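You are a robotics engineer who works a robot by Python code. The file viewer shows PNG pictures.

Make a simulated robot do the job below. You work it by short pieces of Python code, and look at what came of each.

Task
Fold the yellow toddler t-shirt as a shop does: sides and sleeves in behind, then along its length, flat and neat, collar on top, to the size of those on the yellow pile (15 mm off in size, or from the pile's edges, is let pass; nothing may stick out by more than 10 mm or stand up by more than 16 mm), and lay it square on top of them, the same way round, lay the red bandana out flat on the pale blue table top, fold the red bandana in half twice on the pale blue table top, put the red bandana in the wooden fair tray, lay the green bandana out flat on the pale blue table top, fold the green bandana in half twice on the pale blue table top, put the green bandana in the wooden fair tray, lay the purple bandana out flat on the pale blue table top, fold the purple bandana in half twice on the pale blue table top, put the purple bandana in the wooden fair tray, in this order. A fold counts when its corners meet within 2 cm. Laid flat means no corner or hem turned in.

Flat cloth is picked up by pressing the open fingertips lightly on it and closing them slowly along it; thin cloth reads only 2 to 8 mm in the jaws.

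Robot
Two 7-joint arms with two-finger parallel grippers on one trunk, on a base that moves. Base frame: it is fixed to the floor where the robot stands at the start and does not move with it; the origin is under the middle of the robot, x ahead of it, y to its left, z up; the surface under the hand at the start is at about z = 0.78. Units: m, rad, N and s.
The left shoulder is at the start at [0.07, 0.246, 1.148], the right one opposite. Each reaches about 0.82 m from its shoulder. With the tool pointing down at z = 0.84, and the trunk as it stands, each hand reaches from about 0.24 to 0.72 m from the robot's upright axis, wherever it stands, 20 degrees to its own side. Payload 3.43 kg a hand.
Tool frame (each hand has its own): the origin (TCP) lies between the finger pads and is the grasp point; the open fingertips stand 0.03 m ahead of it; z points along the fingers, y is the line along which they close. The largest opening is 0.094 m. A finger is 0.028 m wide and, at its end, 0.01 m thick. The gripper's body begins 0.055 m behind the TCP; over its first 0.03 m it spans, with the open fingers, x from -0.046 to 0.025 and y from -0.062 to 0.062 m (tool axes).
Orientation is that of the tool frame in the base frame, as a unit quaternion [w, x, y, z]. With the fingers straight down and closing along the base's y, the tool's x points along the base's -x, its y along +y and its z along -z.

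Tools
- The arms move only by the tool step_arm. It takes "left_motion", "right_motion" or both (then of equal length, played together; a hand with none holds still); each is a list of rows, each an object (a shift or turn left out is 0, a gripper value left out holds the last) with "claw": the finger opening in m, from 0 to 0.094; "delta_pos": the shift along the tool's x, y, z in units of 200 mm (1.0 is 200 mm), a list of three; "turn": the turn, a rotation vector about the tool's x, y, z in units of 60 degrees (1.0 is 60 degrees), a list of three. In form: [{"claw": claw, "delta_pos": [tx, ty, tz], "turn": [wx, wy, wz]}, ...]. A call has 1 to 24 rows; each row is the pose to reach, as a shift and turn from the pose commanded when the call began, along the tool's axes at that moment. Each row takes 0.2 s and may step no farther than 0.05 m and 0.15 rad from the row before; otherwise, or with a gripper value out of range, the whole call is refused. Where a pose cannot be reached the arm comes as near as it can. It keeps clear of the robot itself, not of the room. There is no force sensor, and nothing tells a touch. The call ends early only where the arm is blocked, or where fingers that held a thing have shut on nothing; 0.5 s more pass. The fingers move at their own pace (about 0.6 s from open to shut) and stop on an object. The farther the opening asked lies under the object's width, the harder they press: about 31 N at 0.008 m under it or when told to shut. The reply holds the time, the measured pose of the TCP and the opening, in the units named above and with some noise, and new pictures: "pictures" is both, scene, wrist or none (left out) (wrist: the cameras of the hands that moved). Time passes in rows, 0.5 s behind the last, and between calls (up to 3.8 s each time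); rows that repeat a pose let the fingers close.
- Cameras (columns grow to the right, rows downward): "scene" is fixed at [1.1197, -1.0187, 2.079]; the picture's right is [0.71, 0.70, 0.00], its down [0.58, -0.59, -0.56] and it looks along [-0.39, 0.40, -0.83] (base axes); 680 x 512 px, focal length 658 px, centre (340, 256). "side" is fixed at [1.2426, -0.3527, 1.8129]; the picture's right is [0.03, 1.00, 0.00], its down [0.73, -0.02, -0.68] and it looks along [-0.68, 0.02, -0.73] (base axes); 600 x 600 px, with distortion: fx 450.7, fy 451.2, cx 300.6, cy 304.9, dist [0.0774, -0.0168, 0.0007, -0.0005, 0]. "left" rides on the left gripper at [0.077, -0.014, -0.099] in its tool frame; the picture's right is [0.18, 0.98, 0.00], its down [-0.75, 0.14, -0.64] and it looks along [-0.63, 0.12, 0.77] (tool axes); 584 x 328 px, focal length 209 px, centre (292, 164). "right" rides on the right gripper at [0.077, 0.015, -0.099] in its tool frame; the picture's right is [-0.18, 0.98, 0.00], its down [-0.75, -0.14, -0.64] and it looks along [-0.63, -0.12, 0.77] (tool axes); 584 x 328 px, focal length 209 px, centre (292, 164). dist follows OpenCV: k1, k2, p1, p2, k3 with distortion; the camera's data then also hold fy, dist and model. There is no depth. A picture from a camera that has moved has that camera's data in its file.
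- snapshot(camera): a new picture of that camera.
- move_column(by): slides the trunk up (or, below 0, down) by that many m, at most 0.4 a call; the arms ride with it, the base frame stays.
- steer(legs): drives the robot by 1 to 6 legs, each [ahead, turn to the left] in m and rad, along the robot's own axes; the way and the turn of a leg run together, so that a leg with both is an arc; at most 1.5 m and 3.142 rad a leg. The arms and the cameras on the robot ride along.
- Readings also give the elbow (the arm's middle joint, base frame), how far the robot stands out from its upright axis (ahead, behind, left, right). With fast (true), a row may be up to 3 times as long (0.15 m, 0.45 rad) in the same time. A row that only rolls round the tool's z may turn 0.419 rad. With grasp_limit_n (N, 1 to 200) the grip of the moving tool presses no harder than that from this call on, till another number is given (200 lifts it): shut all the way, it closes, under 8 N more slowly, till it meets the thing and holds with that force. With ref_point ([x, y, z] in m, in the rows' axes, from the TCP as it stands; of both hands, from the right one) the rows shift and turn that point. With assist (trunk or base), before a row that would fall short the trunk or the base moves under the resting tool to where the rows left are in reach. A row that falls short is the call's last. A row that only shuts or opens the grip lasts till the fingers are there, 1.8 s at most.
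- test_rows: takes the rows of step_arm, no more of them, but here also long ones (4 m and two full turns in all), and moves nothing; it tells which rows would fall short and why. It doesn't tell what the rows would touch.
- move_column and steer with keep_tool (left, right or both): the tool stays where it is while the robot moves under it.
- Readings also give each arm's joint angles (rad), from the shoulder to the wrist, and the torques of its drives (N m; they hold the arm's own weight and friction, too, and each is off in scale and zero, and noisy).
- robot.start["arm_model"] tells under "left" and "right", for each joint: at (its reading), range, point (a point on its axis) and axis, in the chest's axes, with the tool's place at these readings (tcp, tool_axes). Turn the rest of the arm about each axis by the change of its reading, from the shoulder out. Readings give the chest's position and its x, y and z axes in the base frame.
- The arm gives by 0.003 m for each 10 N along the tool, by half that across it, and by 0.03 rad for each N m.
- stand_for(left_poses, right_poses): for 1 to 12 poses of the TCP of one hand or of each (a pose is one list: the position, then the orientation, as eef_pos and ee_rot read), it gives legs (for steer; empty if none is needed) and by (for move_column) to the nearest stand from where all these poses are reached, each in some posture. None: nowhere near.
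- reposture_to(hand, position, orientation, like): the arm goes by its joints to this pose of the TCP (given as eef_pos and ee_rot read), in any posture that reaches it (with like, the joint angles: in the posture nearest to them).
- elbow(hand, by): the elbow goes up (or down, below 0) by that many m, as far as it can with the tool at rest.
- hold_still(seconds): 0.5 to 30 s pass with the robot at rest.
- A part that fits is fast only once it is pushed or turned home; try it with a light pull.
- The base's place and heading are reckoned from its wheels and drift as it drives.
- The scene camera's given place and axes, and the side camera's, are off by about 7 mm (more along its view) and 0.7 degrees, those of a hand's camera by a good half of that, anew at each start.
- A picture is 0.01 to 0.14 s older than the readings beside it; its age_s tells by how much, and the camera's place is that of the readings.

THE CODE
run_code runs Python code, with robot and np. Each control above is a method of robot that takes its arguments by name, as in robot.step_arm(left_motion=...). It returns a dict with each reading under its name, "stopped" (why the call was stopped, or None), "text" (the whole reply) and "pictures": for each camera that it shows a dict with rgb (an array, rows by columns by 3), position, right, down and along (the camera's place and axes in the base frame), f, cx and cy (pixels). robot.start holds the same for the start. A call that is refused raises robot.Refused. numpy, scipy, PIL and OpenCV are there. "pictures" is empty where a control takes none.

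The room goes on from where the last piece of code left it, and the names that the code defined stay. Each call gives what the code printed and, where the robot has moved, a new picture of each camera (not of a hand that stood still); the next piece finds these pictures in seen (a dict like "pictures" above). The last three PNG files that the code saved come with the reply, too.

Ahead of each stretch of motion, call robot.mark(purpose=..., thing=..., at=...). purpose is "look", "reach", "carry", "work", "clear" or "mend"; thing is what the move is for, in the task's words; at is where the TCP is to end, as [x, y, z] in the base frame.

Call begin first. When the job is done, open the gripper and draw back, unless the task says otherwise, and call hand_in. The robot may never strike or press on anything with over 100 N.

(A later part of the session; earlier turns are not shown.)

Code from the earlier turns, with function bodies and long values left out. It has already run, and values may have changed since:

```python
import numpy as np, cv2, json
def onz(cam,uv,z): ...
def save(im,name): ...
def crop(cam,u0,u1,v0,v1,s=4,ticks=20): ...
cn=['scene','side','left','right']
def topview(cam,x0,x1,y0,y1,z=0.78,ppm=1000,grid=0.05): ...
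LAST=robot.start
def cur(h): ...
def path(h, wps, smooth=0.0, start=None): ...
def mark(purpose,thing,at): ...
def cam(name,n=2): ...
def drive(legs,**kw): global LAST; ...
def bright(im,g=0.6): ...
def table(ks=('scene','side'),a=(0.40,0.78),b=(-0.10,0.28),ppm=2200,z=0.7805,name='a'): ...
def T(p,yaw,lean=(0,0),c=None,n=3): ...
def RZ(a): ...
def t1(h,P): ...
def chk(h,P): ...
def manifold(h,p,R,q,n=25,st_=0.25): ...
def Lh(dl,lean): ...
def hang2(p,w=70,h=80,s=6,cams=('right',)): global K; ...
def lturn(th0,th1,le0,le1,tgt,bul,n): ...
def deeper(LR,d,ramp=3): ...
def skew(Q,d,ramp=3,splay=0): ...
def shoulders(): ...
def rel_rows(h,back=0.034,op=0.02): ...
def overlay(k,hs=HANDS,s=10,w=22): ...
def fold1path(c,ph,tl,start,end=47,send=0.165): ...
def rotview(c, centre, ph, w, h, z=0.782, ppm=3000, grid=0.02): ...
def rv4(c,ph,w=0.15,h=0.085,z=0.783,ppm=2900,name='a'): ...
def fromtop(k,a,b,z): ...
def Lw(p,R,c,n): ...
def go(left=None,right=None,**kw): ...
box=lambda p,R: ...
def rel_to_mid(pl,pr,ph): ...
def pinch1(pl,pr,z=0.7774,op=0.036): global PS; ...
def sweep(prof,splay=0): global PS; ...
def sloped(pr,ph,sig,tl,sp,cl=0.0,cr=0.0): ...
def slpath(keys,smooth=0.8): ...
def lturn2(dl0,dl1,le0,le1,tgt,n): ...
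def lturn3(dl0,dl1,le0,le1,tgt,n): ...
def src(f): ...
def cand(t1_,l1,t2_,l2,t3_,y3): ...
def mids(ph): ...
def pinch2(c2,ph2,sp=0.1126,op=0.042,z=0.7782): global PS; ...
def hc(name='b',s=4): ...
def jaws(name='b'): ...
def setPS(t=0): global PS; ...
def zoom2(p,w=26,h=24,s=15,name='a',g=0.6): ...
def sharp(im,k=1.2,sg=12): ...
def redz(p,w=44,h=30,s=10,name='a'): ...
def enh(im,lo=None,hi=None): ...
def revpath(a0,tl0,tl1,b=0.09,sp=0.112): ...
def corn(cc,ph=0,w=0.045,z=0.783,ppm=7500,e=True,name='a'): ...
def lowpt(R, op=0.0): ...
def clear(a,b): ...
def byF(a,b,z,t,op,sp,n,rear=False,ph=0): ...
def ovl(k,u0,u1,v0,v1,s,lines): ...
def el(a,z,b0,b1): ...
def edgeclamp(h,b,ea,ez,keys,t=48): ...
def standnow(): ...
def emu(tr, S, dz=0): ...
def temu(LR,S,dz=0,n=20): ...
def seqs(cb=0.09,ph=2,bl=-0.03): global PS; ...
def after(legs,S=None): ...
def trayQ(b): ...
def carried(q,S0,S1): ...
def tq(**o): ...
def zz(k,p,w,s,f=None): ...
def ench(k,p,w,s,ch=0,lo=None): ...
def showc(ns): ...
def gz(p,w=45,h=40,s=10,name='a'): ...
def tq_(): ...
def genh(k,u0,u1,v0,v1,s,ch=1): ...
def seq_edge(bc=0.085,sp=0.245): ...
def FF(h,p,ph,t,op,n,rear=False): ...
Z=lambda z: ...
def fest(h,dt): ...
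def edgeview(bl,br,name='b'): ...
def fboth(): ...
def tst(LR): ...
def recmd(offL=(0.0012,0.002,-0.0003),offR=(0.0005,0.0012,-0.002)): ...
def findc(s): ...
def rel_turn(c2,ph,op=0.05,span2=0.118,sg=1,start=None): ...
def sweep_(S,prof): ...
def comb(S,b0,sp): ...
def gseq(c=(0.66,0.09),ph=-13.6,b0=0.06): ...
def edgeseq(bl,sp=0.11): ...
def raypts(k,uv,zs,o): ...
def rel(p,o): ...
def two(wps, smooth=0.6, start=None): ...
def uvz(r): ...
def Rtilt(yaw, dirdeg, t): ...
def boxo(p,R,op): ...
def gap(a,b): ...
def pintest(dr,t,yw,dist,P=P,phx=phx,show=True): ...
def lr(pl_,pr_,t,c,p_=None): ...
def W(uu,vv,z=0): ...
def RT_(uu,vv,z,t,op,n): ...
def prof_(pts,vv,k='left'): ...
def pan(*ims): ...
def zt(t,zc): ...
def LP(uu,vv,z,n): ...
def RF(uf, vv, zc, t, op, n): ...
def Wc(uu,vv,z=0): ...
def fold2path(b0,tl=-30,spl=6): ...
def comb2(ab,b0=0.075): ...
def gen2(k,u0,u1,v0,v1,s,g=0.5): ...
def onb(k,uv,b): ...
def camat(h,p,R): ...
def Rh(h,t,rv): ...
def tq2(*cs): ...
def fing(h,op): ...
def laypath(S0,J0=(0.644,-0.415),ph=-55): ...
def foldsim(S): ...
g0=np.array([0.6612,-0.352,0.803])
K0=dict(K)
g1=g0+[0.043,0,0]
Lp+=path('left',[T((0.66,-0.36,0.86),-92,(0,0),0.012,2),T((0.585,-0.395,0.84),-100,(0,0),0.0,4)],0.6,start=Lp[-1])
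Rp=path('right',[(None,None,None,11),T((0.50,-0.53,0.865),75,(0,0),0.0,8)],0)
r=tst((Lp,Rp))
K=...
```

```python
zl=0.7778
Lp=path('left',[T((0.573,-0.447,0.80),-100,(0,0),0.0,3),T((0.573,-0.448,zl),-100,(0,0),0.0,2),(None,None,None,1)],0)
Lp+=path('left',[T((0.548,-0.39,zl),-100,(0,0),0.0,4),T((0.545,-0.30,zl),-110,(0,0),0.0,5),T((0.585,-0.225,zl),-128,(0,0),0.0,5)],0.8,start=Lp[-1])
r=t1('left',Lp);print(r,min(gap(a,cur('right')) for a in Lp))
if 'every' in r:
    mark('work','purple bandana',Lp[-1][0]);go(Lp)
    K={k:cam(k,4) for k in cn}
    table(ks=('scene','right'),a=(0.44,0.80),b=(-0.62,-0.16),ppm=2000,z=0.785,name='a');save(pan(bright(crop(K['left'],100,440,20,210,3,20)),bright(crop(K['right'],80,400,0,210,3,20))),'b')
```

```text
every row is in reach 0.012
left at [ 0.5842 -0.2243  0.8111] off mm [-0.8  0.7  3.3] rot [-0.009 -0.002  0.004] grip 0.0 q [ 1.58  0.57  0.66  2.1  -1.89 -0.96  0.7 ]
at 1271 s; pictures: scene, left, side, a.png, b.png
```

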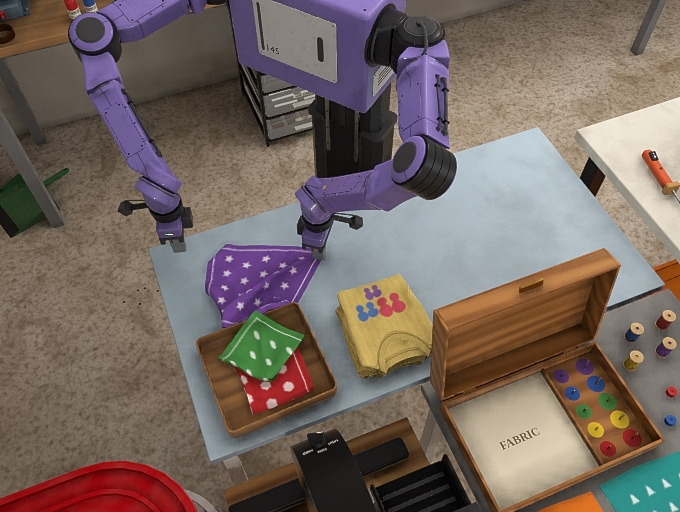

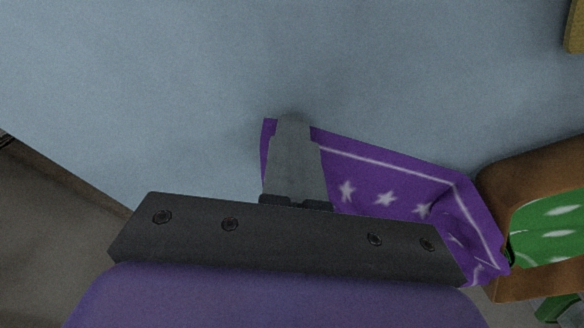

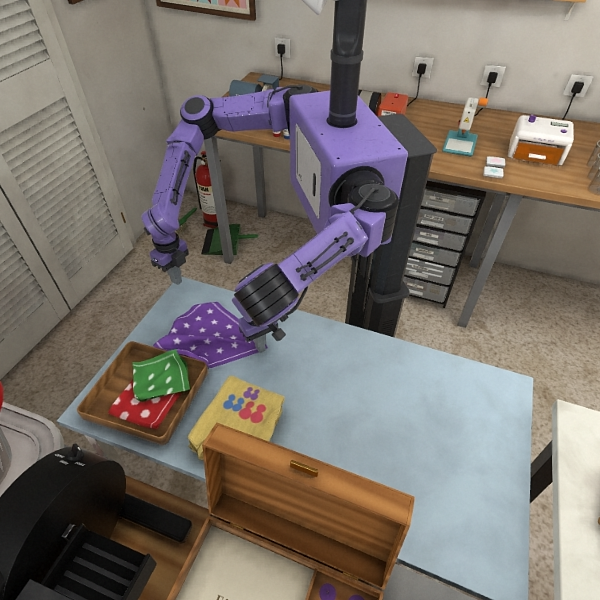

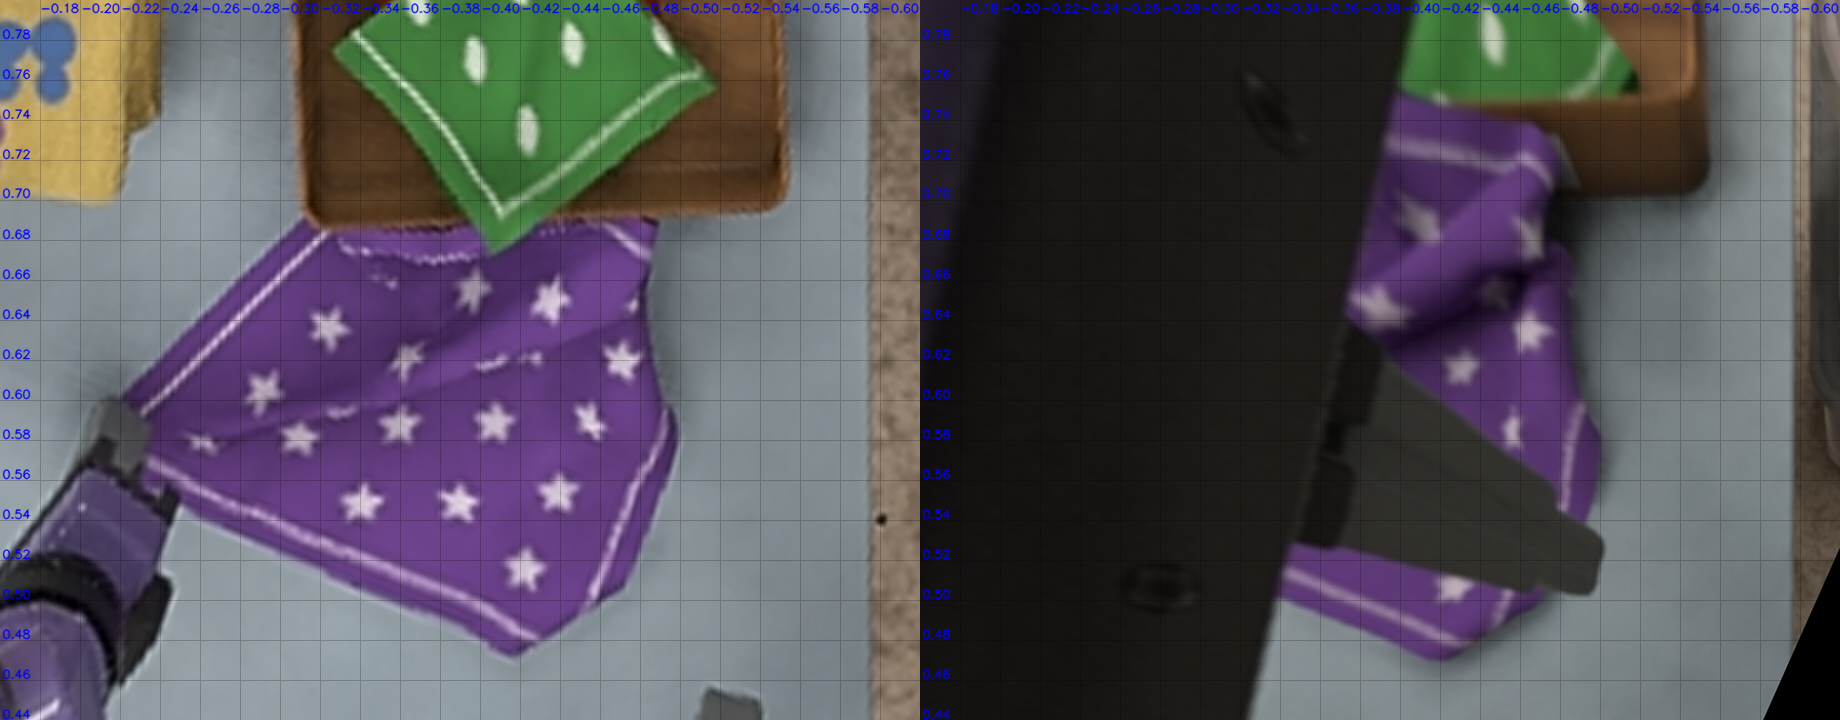

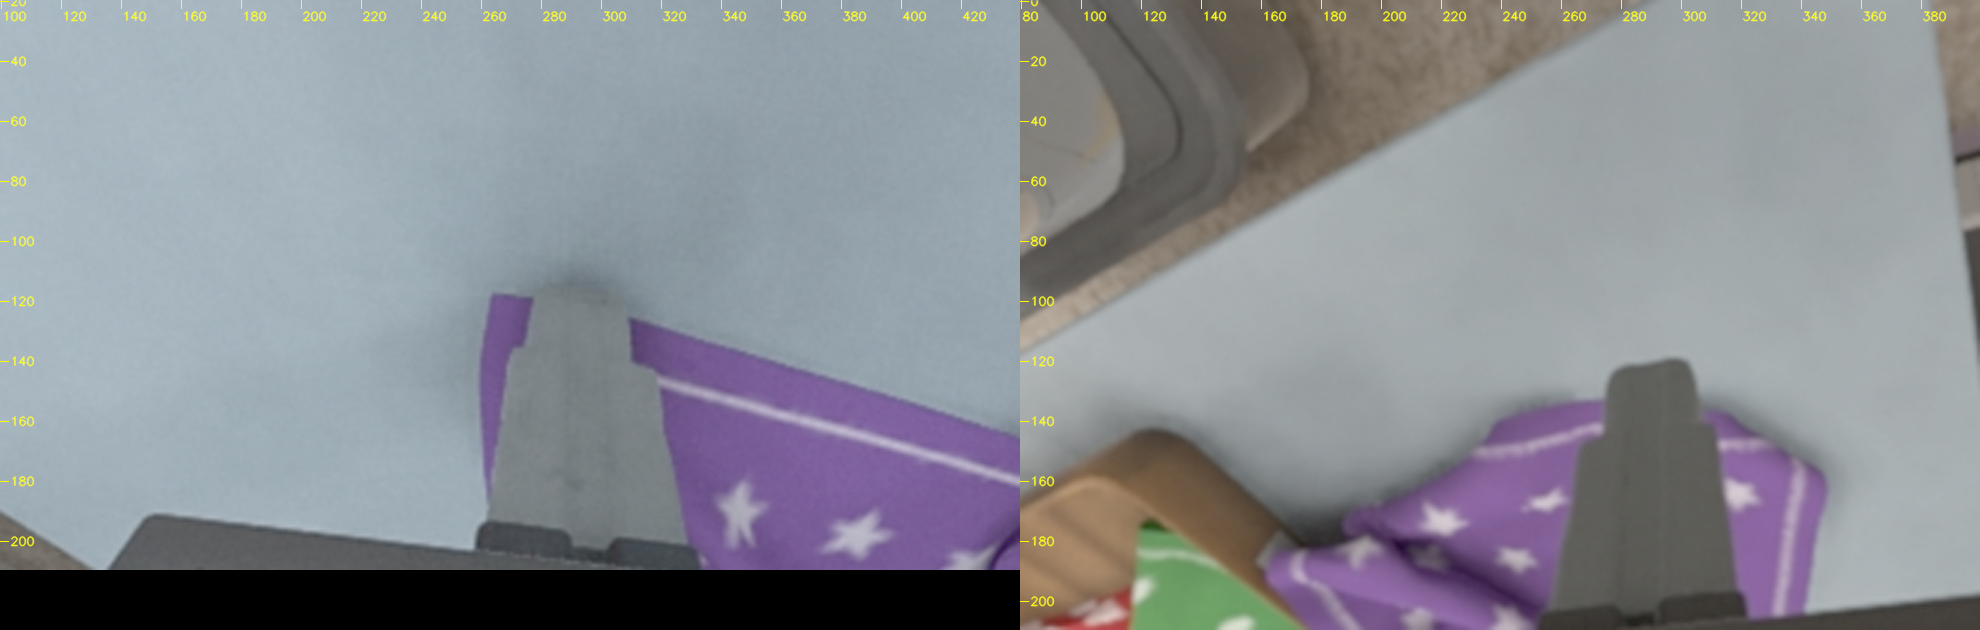

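```python
def plan(S):
    S0=standnow();M=RZ(S[2]-S0[2])
    def car(h,dz=0):
        p,R,c=cur(h);return (M@(p-np.array([S0[0],S0[1],0]))+np.array([S[0],S[1],dz]),M@R,c)
    L=path('left',[T((0.498,-0.385,0.80),-50,(0,0),0,4),T((0.498,-0.385,0.78),-50,(0,0),0,1),T((0.42,-0.355,0.78),-62,(0,0),0,4),T((0.425,-0.27,0.78),-90,(0,0),0,3),T((0.46,-0.18,0.78),-115,(0,0),0,3)],0,start=car('left',0.03))
    R=path('right',[T((0.575,-0.482,0.80),88,(0,0),0.03,4),T((0.575,-0.482,0.78),88,(0,0),0,1),T((0.455,-0.465,0.875),55,(0,0),0,4),T((0.425,-0.40,0.85),25,(0,0),0,3),T((0.43,-0.305,0.795),5,(0,0),0,3)],0,start=car('right'))
    return L,R
for S in ((0.19,0.0,-37),(0.187,-0.02,-32),(0.16,0.0,-34)):
    L,R=plan(S);print(S,temu((L,R),S,n=24))
print([gap(a,b) for a,b in zip(L,R)])
save(pan(genh('right',140,360,110,215,8,0)),'a')
```

```text
(0.19, 0.0, -37) every row is in reach
(0.187, -0.02, -32) every row is in reach
(0.16, 0.0, -34) left hand would fall short: row 5 (row 5: the arm would meet the robot's body; short by 0.018 m and 0.0 rad; another posture of the arm reaches the last pose; with assist the robot looks for a place from which the rows are in reach)
[0.164, 0.11, 0.05, 0.004, 0.004, 0.003, 0.01, 0.017, 0.04, 0.032, 0.024, 0.017, 0.01, 0.006, 0.005]
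at 1271 s; pictures: scene, side, a.png
```

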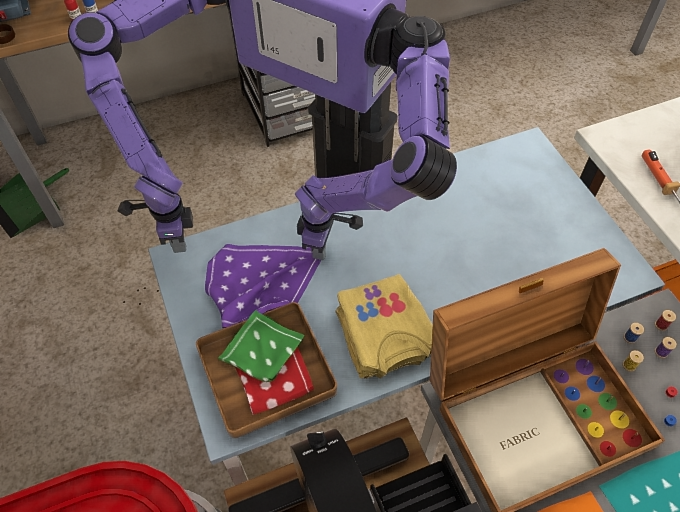

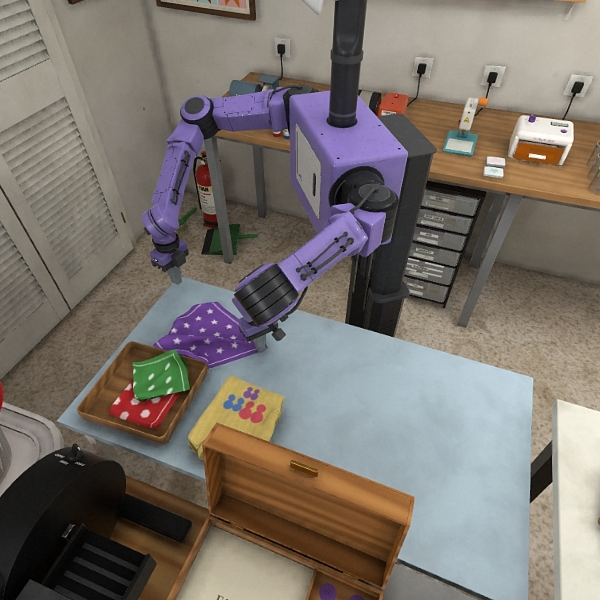

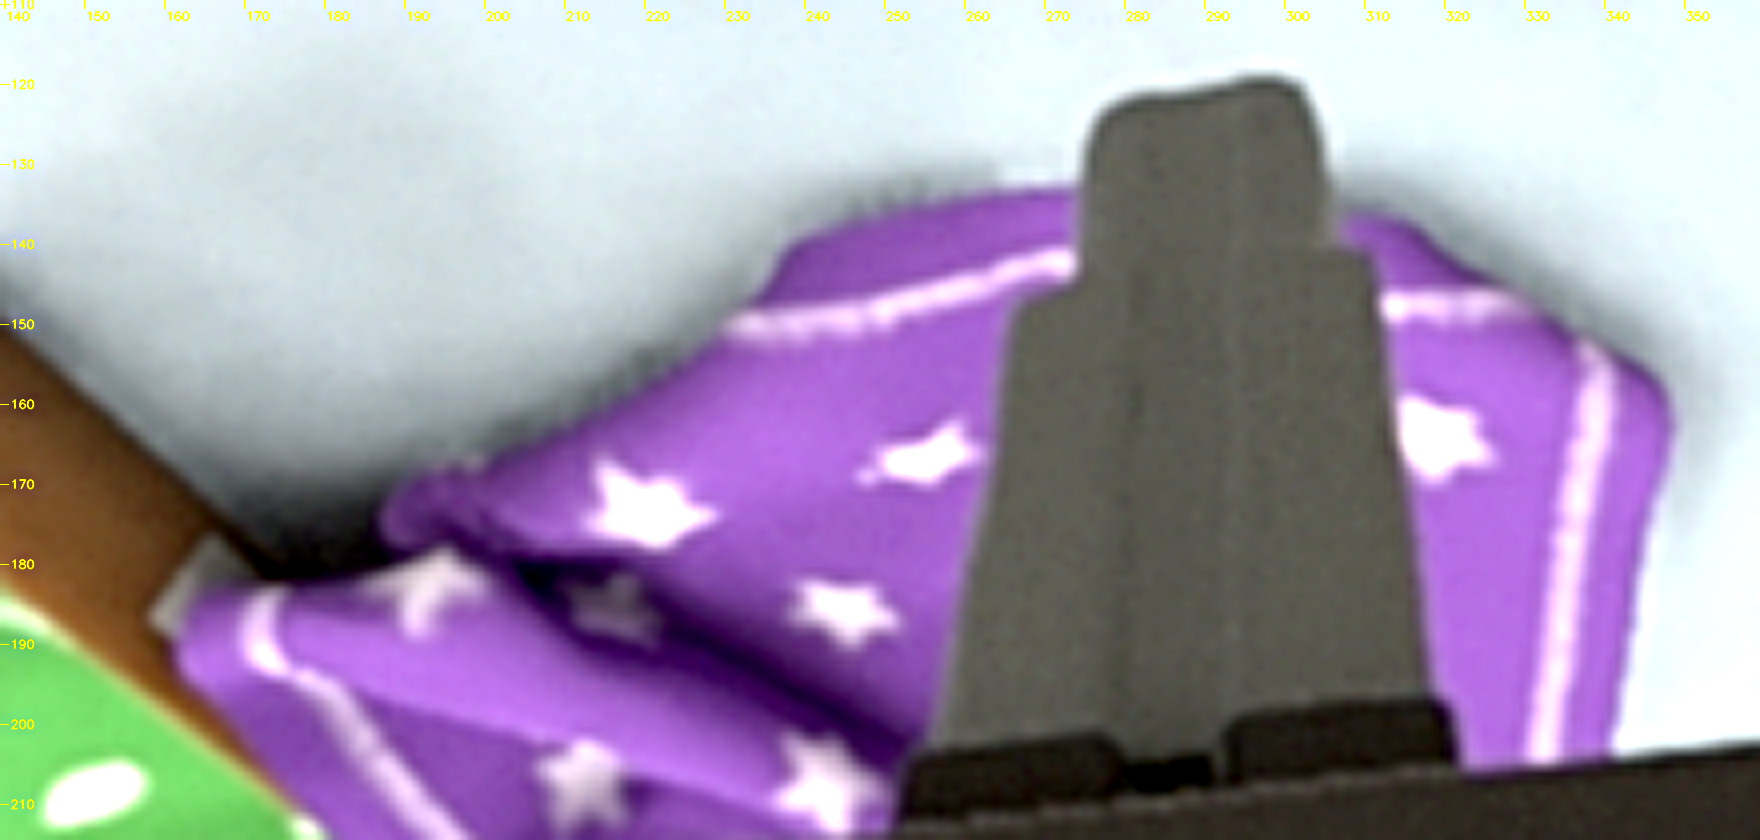

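```python
def plan():
    R=path('right',[T((0.535,-0.468,0.80),72,(0,0),0.034,3),T((0.535,-0.468,0.78),72,(0,0),0,1),T((0.47,-0.46,0.88),60,(0,0),0,3),T((0.40,-0.44,0.955),45,(0,0),0,3),T((0.385,-0.36,0.90),30,(0,0),0,3),T((0.40,-0.28,0.83),15,(0,0),0,3),T((0.432,-0.215,0.79),0,(0,0),0,3)],0)
    L=path('left',[(None,None,None,4),T((0.57,-0.25,zl),-120,(0,0),0,3),T((0.545,-0.295,zl),-112,(0,0),0,3),T((0.585,-0.235,zl),-130,(0,0),0,3),T((0.63,-0.195,zl),-152,(0,0),0,3),T((0.672,-0.172,zl),-172,(0,0),0,3)],0)
    return L,R
L,R=plan();print([gap(a,b) for a,b in zip(L,R)])
S=after([[-0.11,0.37]]);print(S,temu((L,R),S,n=24))
```

```text
[0.182, 0.159, 0.136, 0.136, 0.135, 0.137, 0.148, 0.141, 0.143, 0.133, 0.139, 0.142, 0.142, 0.136, 0.135, 0.14, 0.14, 0.142, 0.143]
[ 1.94989107e-01  2.84232160e-03 -3.16333565e+01] every row is in reach
at 1271 s; pictures: scene, side
```

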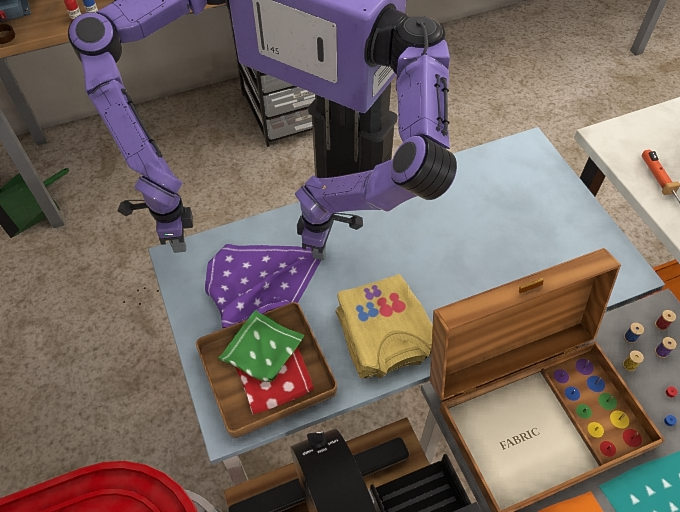

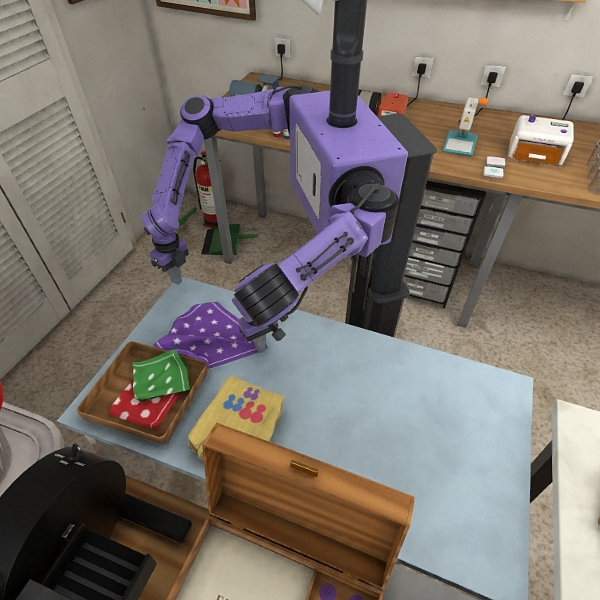

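```python
zL=cur('left')[0][2];K0=dict(K)
mark('reach','purple bandana',cur('right')[0]);drive([[-0.11,0.37]],keep_tool='both');print(standnow(),LAST['stopped'])
recmd(offL=(0.0,0.001,0.003),offR=(0.001,0.003,-0.0005));print(cur('left')[0],zL)
Rp=path('right',[T((0.535,-0.472,0.815),72,(0,0),0.034,5)],0);go(right=Rp)
K={k:cam(k,6) for k in cn}
table(ks=('scene','right','side'),a=(0.45,0.74),b=(-0.56,-0.30),ppm=2400,z=0.783,name='a')
```

```text
[0.1775, -0.072, -0.95] [0.6, 0.27, 0.33, 0.52]
left at [ 0.5851 -0.2197  0.8111] off mm [0.1 5.3 3.3] rot [-0.001 -0.006  0.008] grip 0.0 q [ 1.46  0.11  0.91  1.4  -1.29 -1.05 -0.07]
right at [ 0.5024 -0.5232  0.8951] off mm [2.4 6.8 0.1] rot [-0.005 -0.006  0.025] grip 0.0 q [ 1.48  0.86  1.2   1.49 -1.24 -1.32 -0.86]
[ 1.93887989e-01  5.02680924e-03 -3.13335830e+01  1.25950000e+00] None
[ 0.58507294 -0.220713    0.8081    ] 0.8078000000000001
right at [ 0.5357 -0.4686  0.8439] off mm [ 0.7  3.4 -1.1] rot [-0.004 -0.002  0.026] grip 0.0339 q [ 1.38  0.67  1.18  1.39 -1.3  -1.23 -0.72]
at 1277 s; pictures: scene, right, left, side, a.png
```

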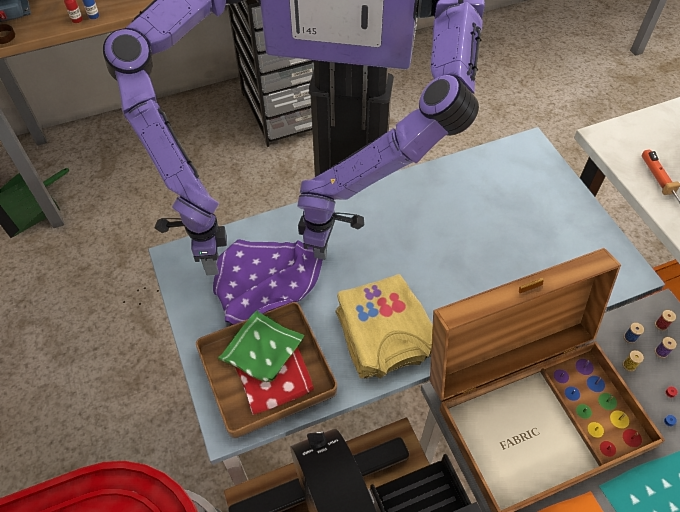

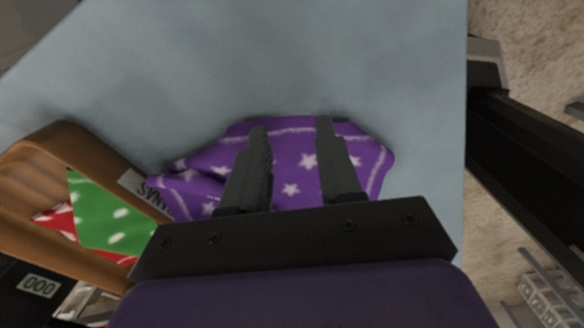

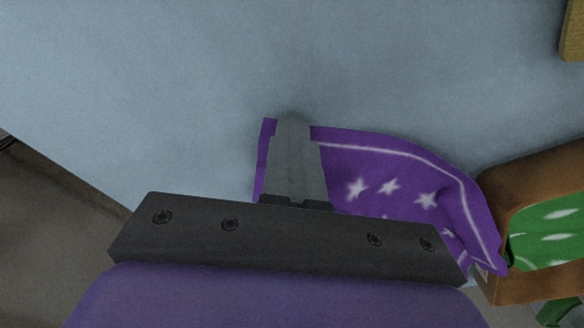

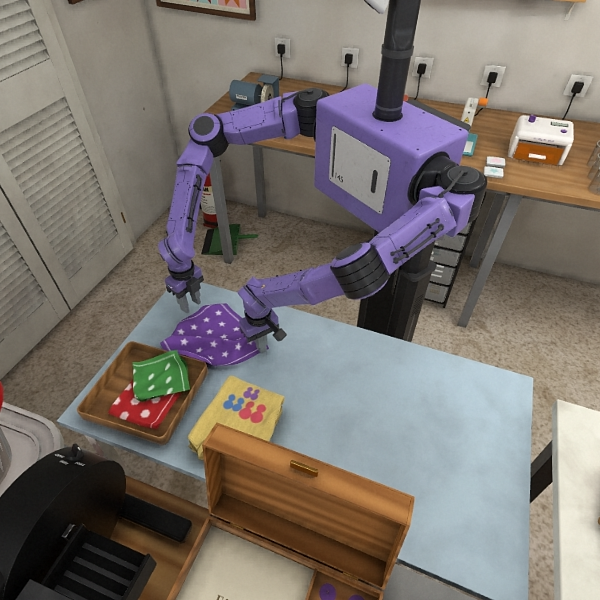

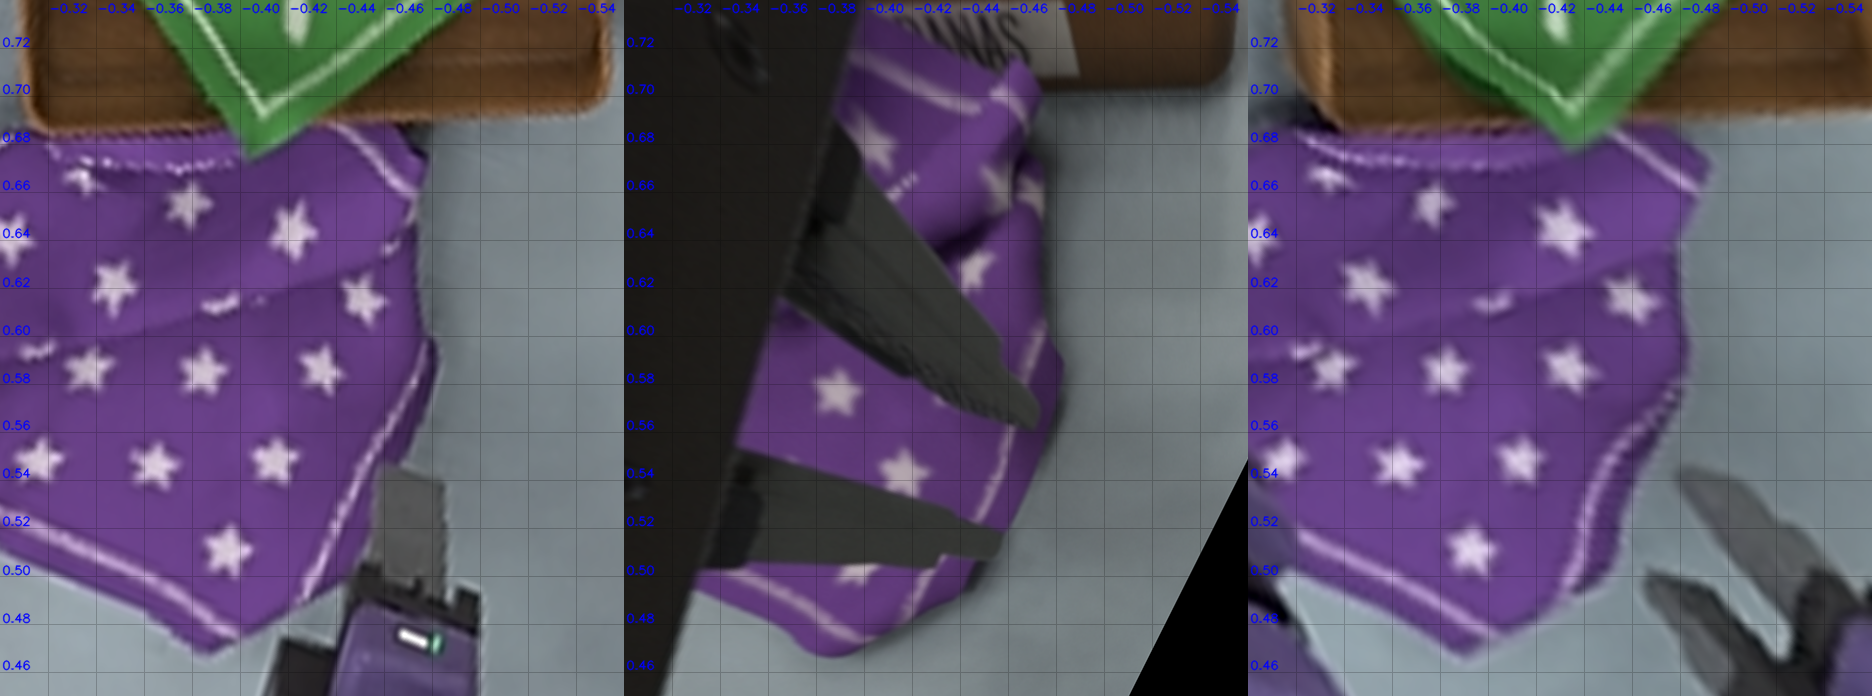

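```python
m0=np.array([0.546,-0.4525,0]);zr=0.7778
Rp=path('right',[T(m0+Z(0.795),71,(0,0),0.034,2),T(m0+Z(zr),71,(0,0),0.034,2),(None,None,None,1),T(m0+Z(zr),71,(0,0),0.0,7)],0)
mark('reach','purple bandana',Rp[-1][0]);go(right=Rp)
K={k:cam(k,4) for k in cn}
save(genh('right',200,400,70,200,6,0),'a')
```

```text
right at [ 0.5462 -0.4487  0.8093] off mm [0.2 3.8 1.5] rot [-0.007 -0.002  0.021] grip 0.0 q [ 1.33  0.57  1.15  1.29 -1.32 -1.16 -0.7 ]
at 1280 s; pictures: scene, right, side, a.png
```

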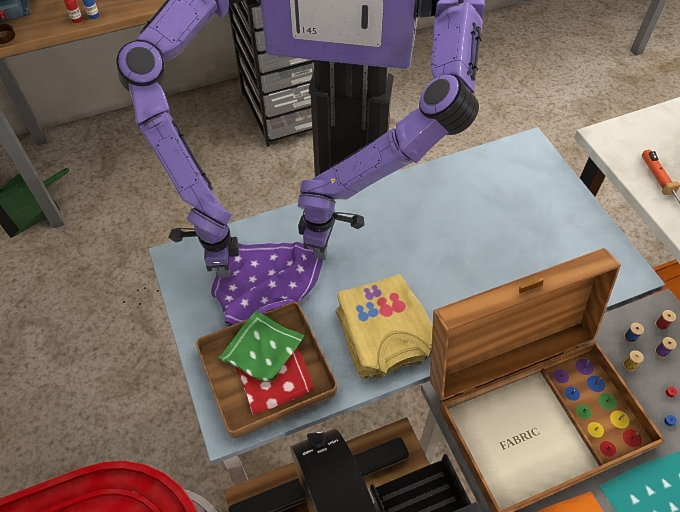

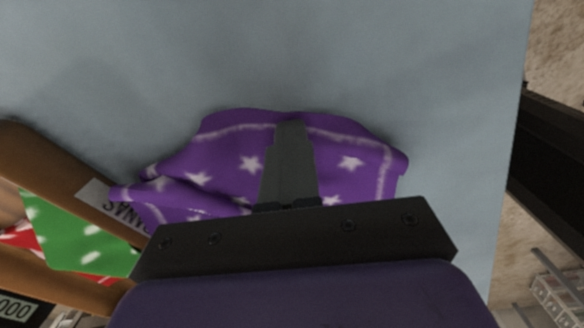

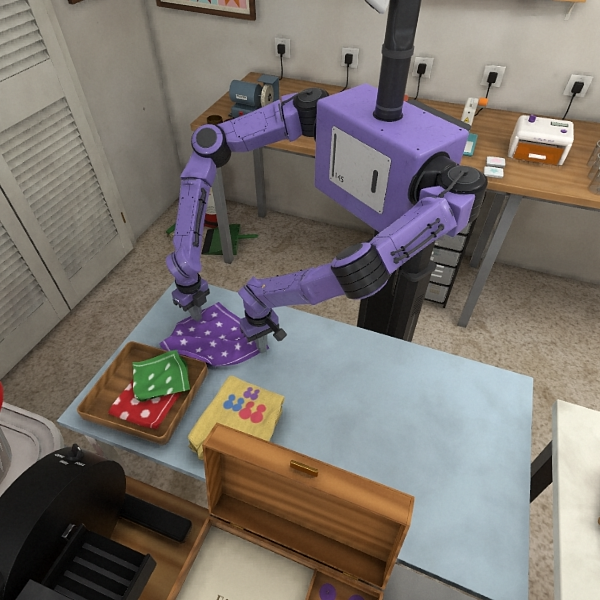

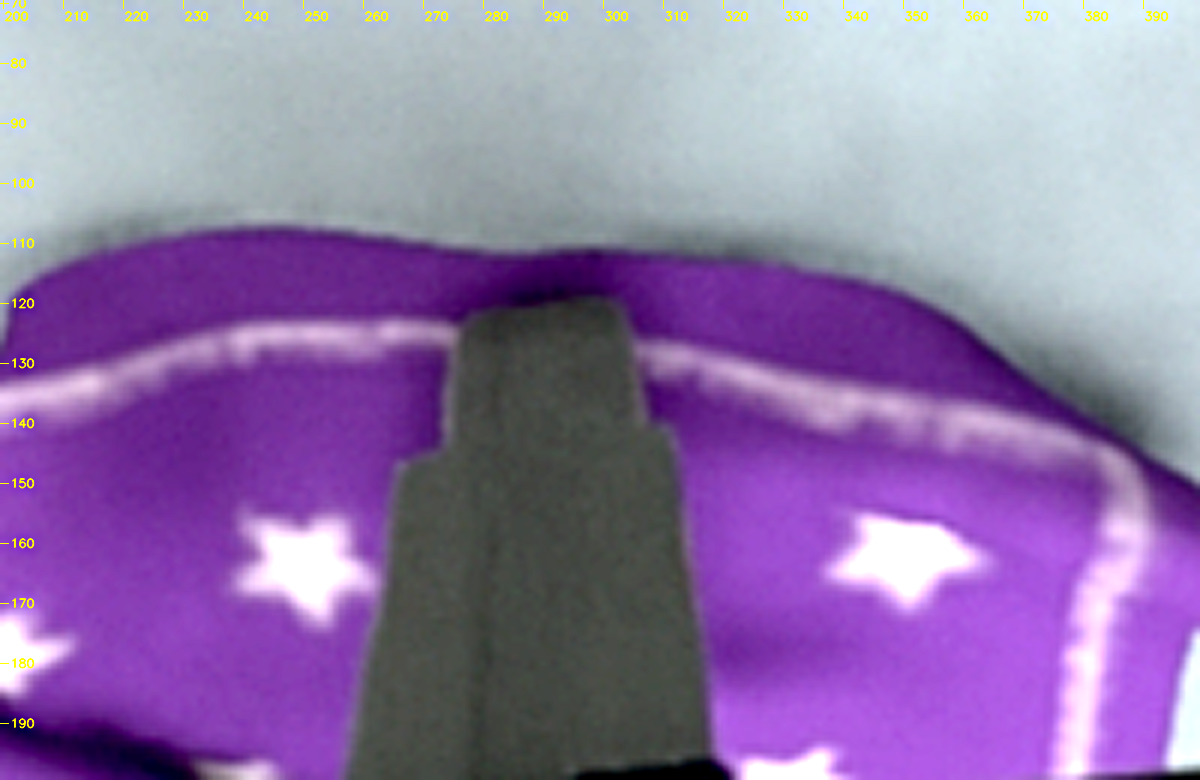

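```python
m0=np.array([0.553,-0.457,0]);zr=0.7768
Rp=path('right',[T(np.array([0.548,-0.454,0.786]),71,(0,0),0.015,1),T(m0+Z(0.789),71,(0,0),0.048,3),T(m0+Z(zr),71,(0,0),0.048,2),(None,None,None,1),T(m0+Z(zr),71,(0,0),0.0,9)],0)
mark('mend','purple bandana',Rp[-1][0]);go(right=Rp)
K={k:cam(k,4) for k in cn}
save(genh('right',200,400,70,200,6,0),'a')
```

```text
right at [ 0.5533 -0.4526  0.8093] off mm [0.3 4.4 2.5] rot [-0.004 -0.004  0.03 ] grip 0.002 q [ 1.31  0.55  1.18  1.24 -1.31 -1.17 -0.74]
at 1285 s; pictures: scene, right, side, a.png
```

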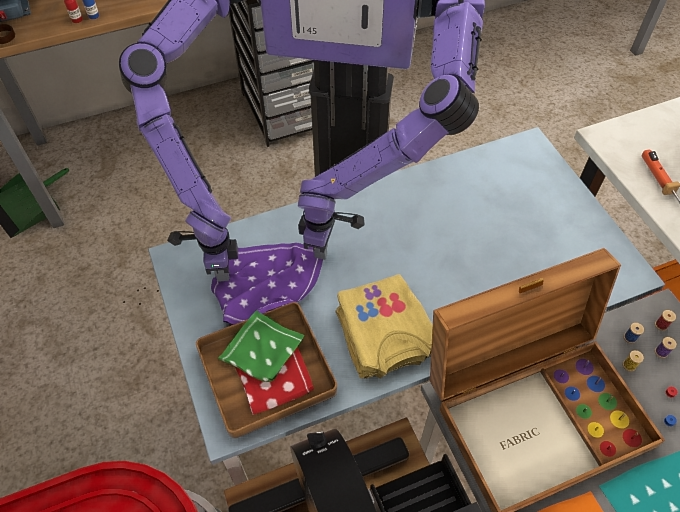

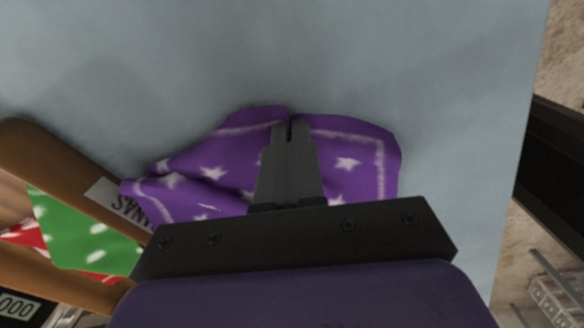

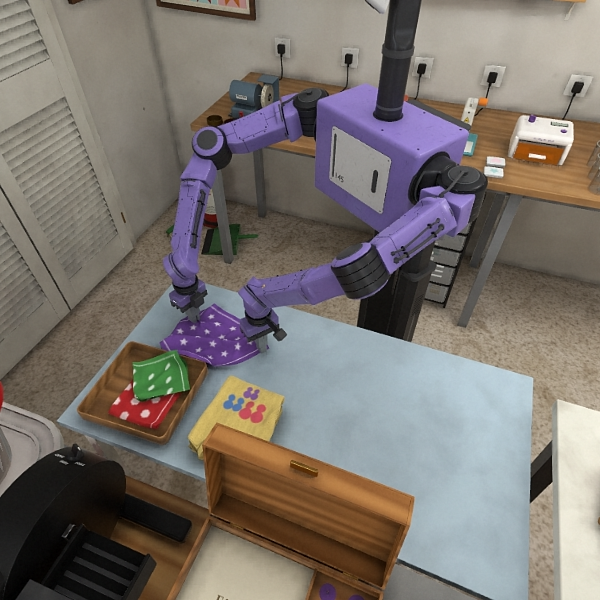

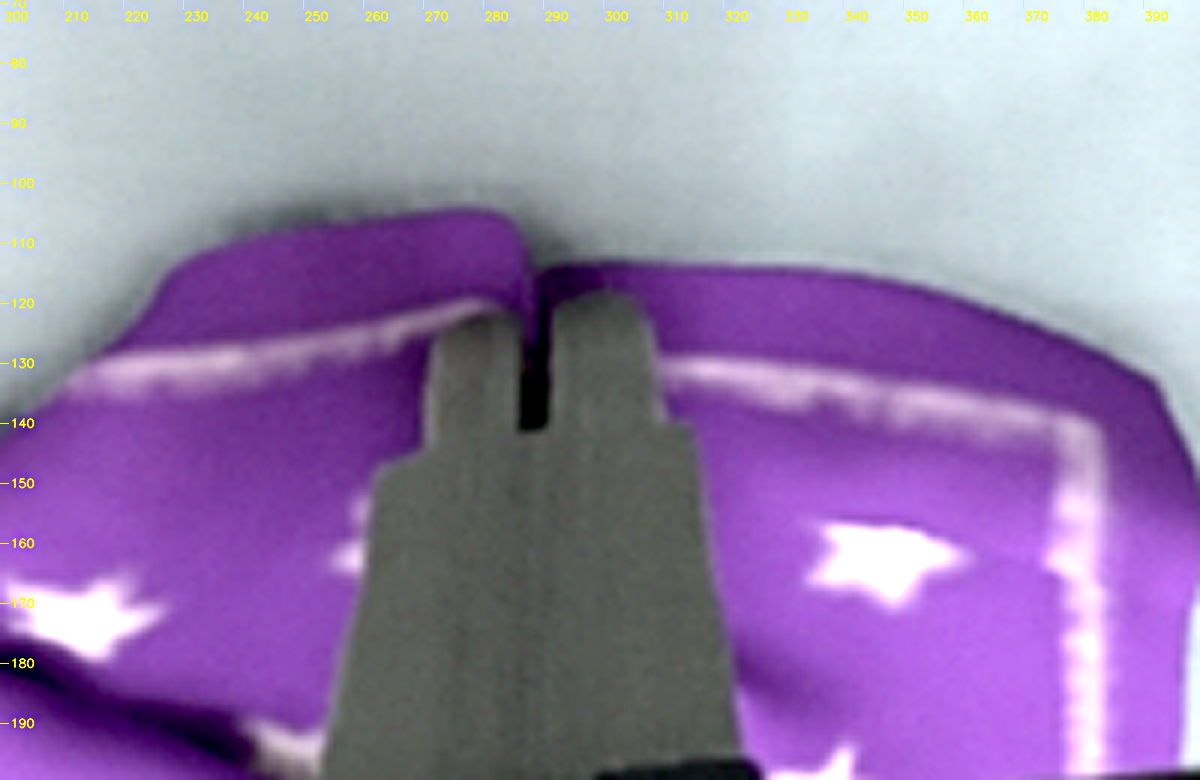

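```python
zl=0.7786
Rp=path('right',[T((0.535,-0.452,0.82),68,(0,0),0.0,3),T((0.485,-0.447,0.895),58,(0,0),0,4),T((0.43,-0.44,0.94),45,(0,0),0,5)],0.7)
Lp=path('left',[T((0.578,-0.232,zl),-126,(0,0),0,3),T((0.555,-0.265,zl),-120,(0,0),0,4),T((0.53,-0.292,zl),-114,(0,0),0,5)],0.7)
print([round(float(np.linalg.norm(a[0]-b[0])),3) for a,b in zip(Lp,Rp)]);r=tst((Lp,Rp));print(r)
if 'every' in r:
    mark('work','purple bandana',Rp[-1][0]);go(Lp,Rp)
    K={k:cam(k,4) for k in cn}
    gz(np.array([0.55,-0.40,0.83]),75,65,6,'a');save(pan(bright(K['left']['rgb']),bright(K['right']['rgb'])),'b')
```

```text
[0.234, 0.23, 0.227, 0.224, 0.223, 0.224, 0.226, 0.228, 0.231, 0.233, 0.237, 0.241]
every row is in reach
left at [ 0.531  -0.2918  0.8114] off mm [1.  0.2 2.8] rot [ 0.004 -0.007  0.011] grip 0.0 q [ 1.4  -0.16  0.93  1.14 -1.17 -1.11  0.2 ]
right at [ 0.429  -0.438   0.9687] off mm [-1.   2.  -1.3] rot [-0.008 -0.006  0.028] grip 0.002 q [ 1.74  1.11  1.08  2.07 -1.26 -1.46  0.02]
at 1289 s; pictures: scene, right, left, side, a.png, b.png
```

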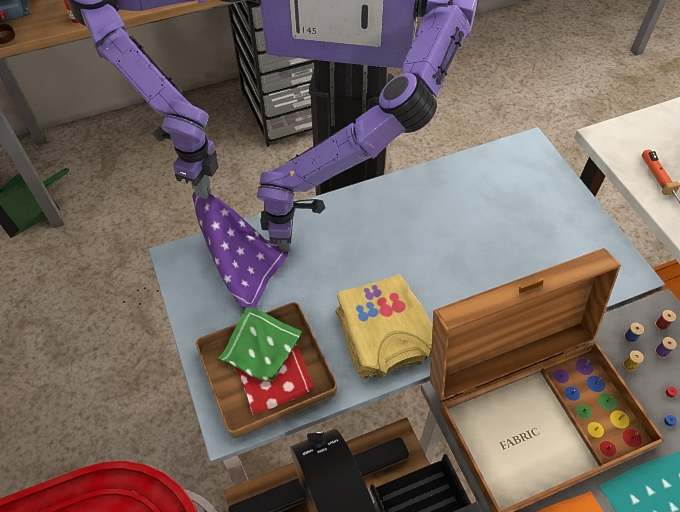

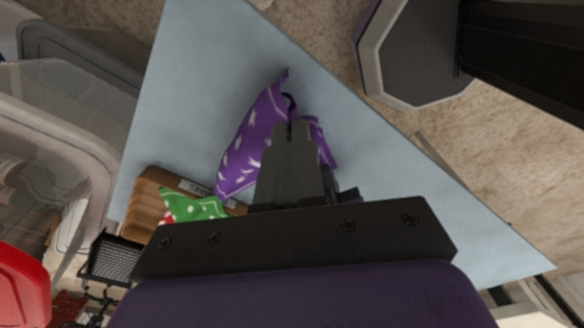

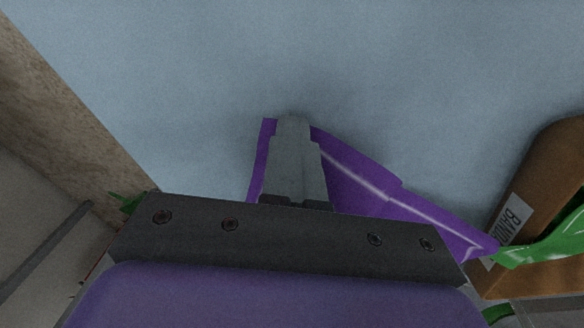

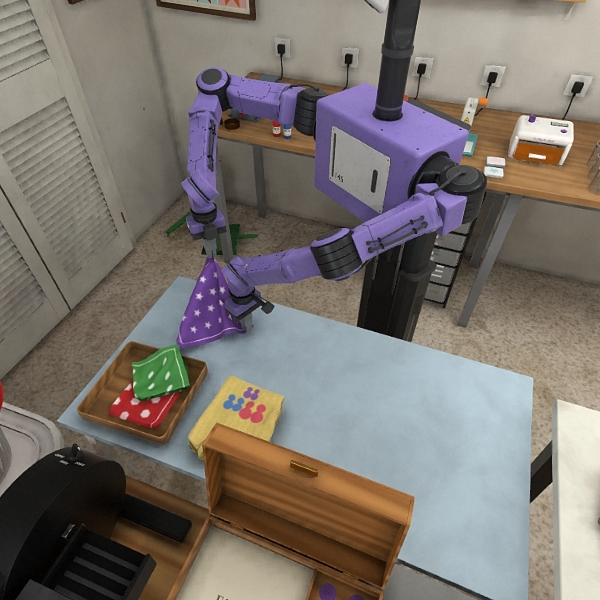

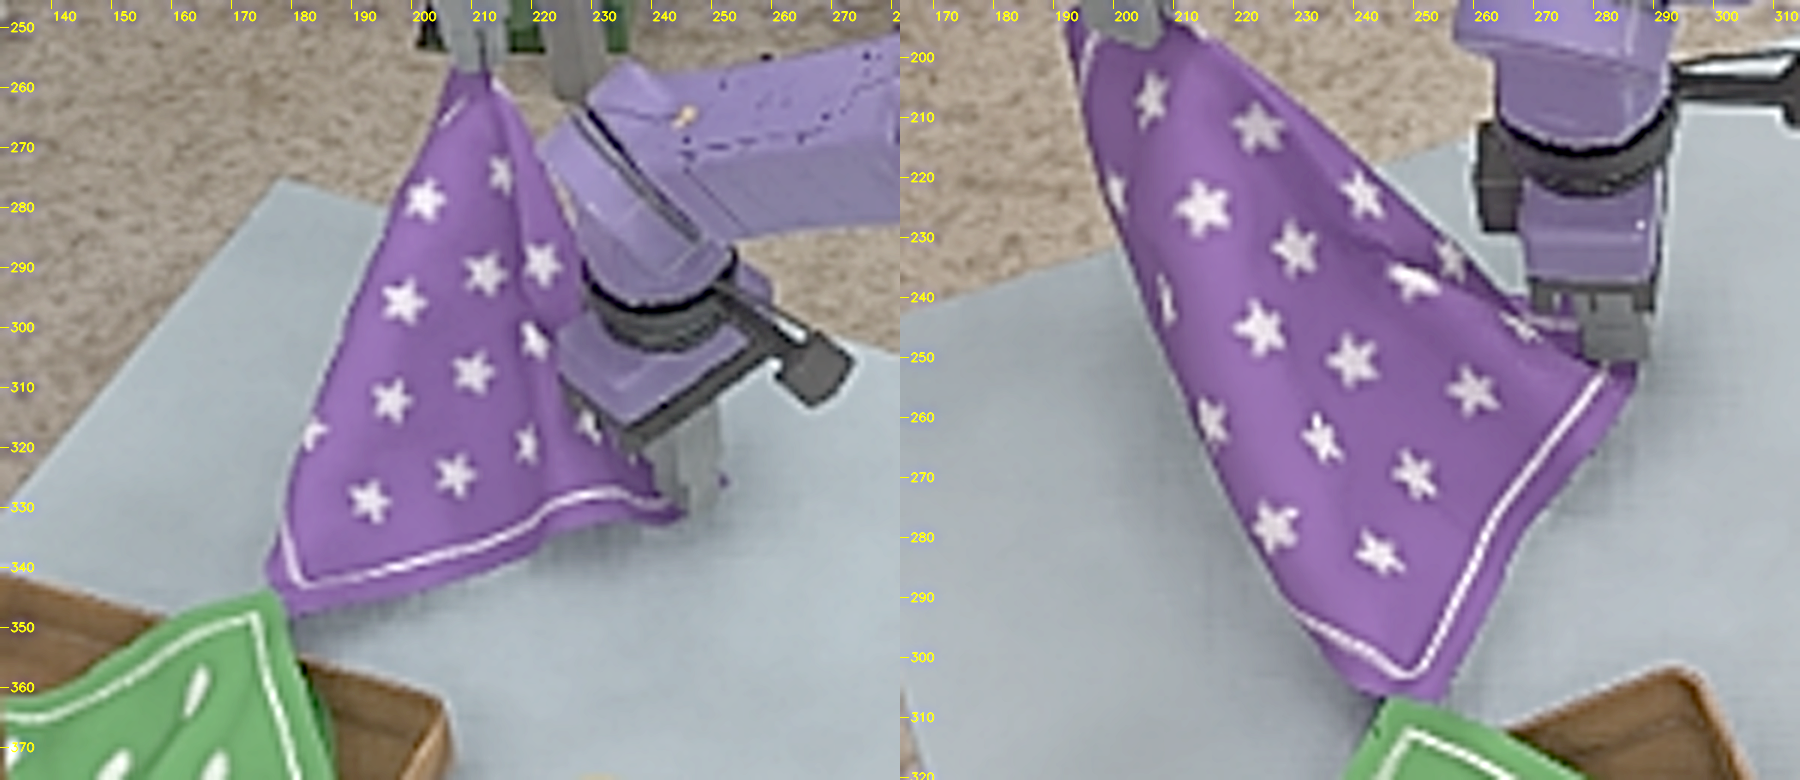

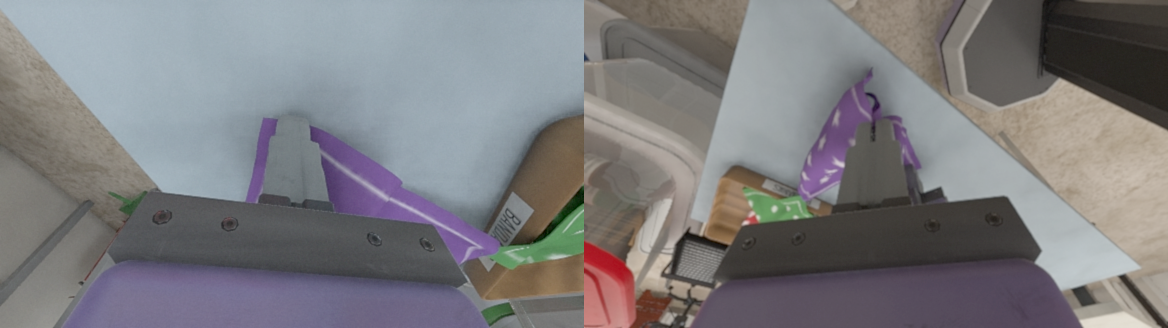

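```python
save(pan(genh('right',205,350,55,215,6,0),genh('left',440,584,190,300,7,1)),'a')
print([np.round(onz(K['right'],np.array((288.,68)),z),3) for z in(0.78,0.80,0.82,0.85)])
print('J',tq(scene=(247,307),side=(177,344.5),left=(497,251)),'green stripe',tq(scene=(249,312.7),side=(173.8,348.3)),'purple stripe',tq(scene=(249.5,303),side=(182,342.7),left=(474,254)))
```

```text
[array([ 0.43 , -0.445,  0.78 ]), array([ 0.426, -0.448,  0.8  ]), array([ 0.421, -0.45 ,  0.82 ]), array([ 0.414, -0.454,  0.85 ])]
J (array([ 0.6819, -0.4231,  0.8206]), [2.8, 0.2, 2.6]) green stripe (array([ 0.6952, -0.4248,  0.82  ]), [0.8, 0.8]) purple stripe (array([ 0.6678, -0.4176,  0.8179]), [2.3, 2.6, 4.8])
at 1289 s; pictures: a.png
```

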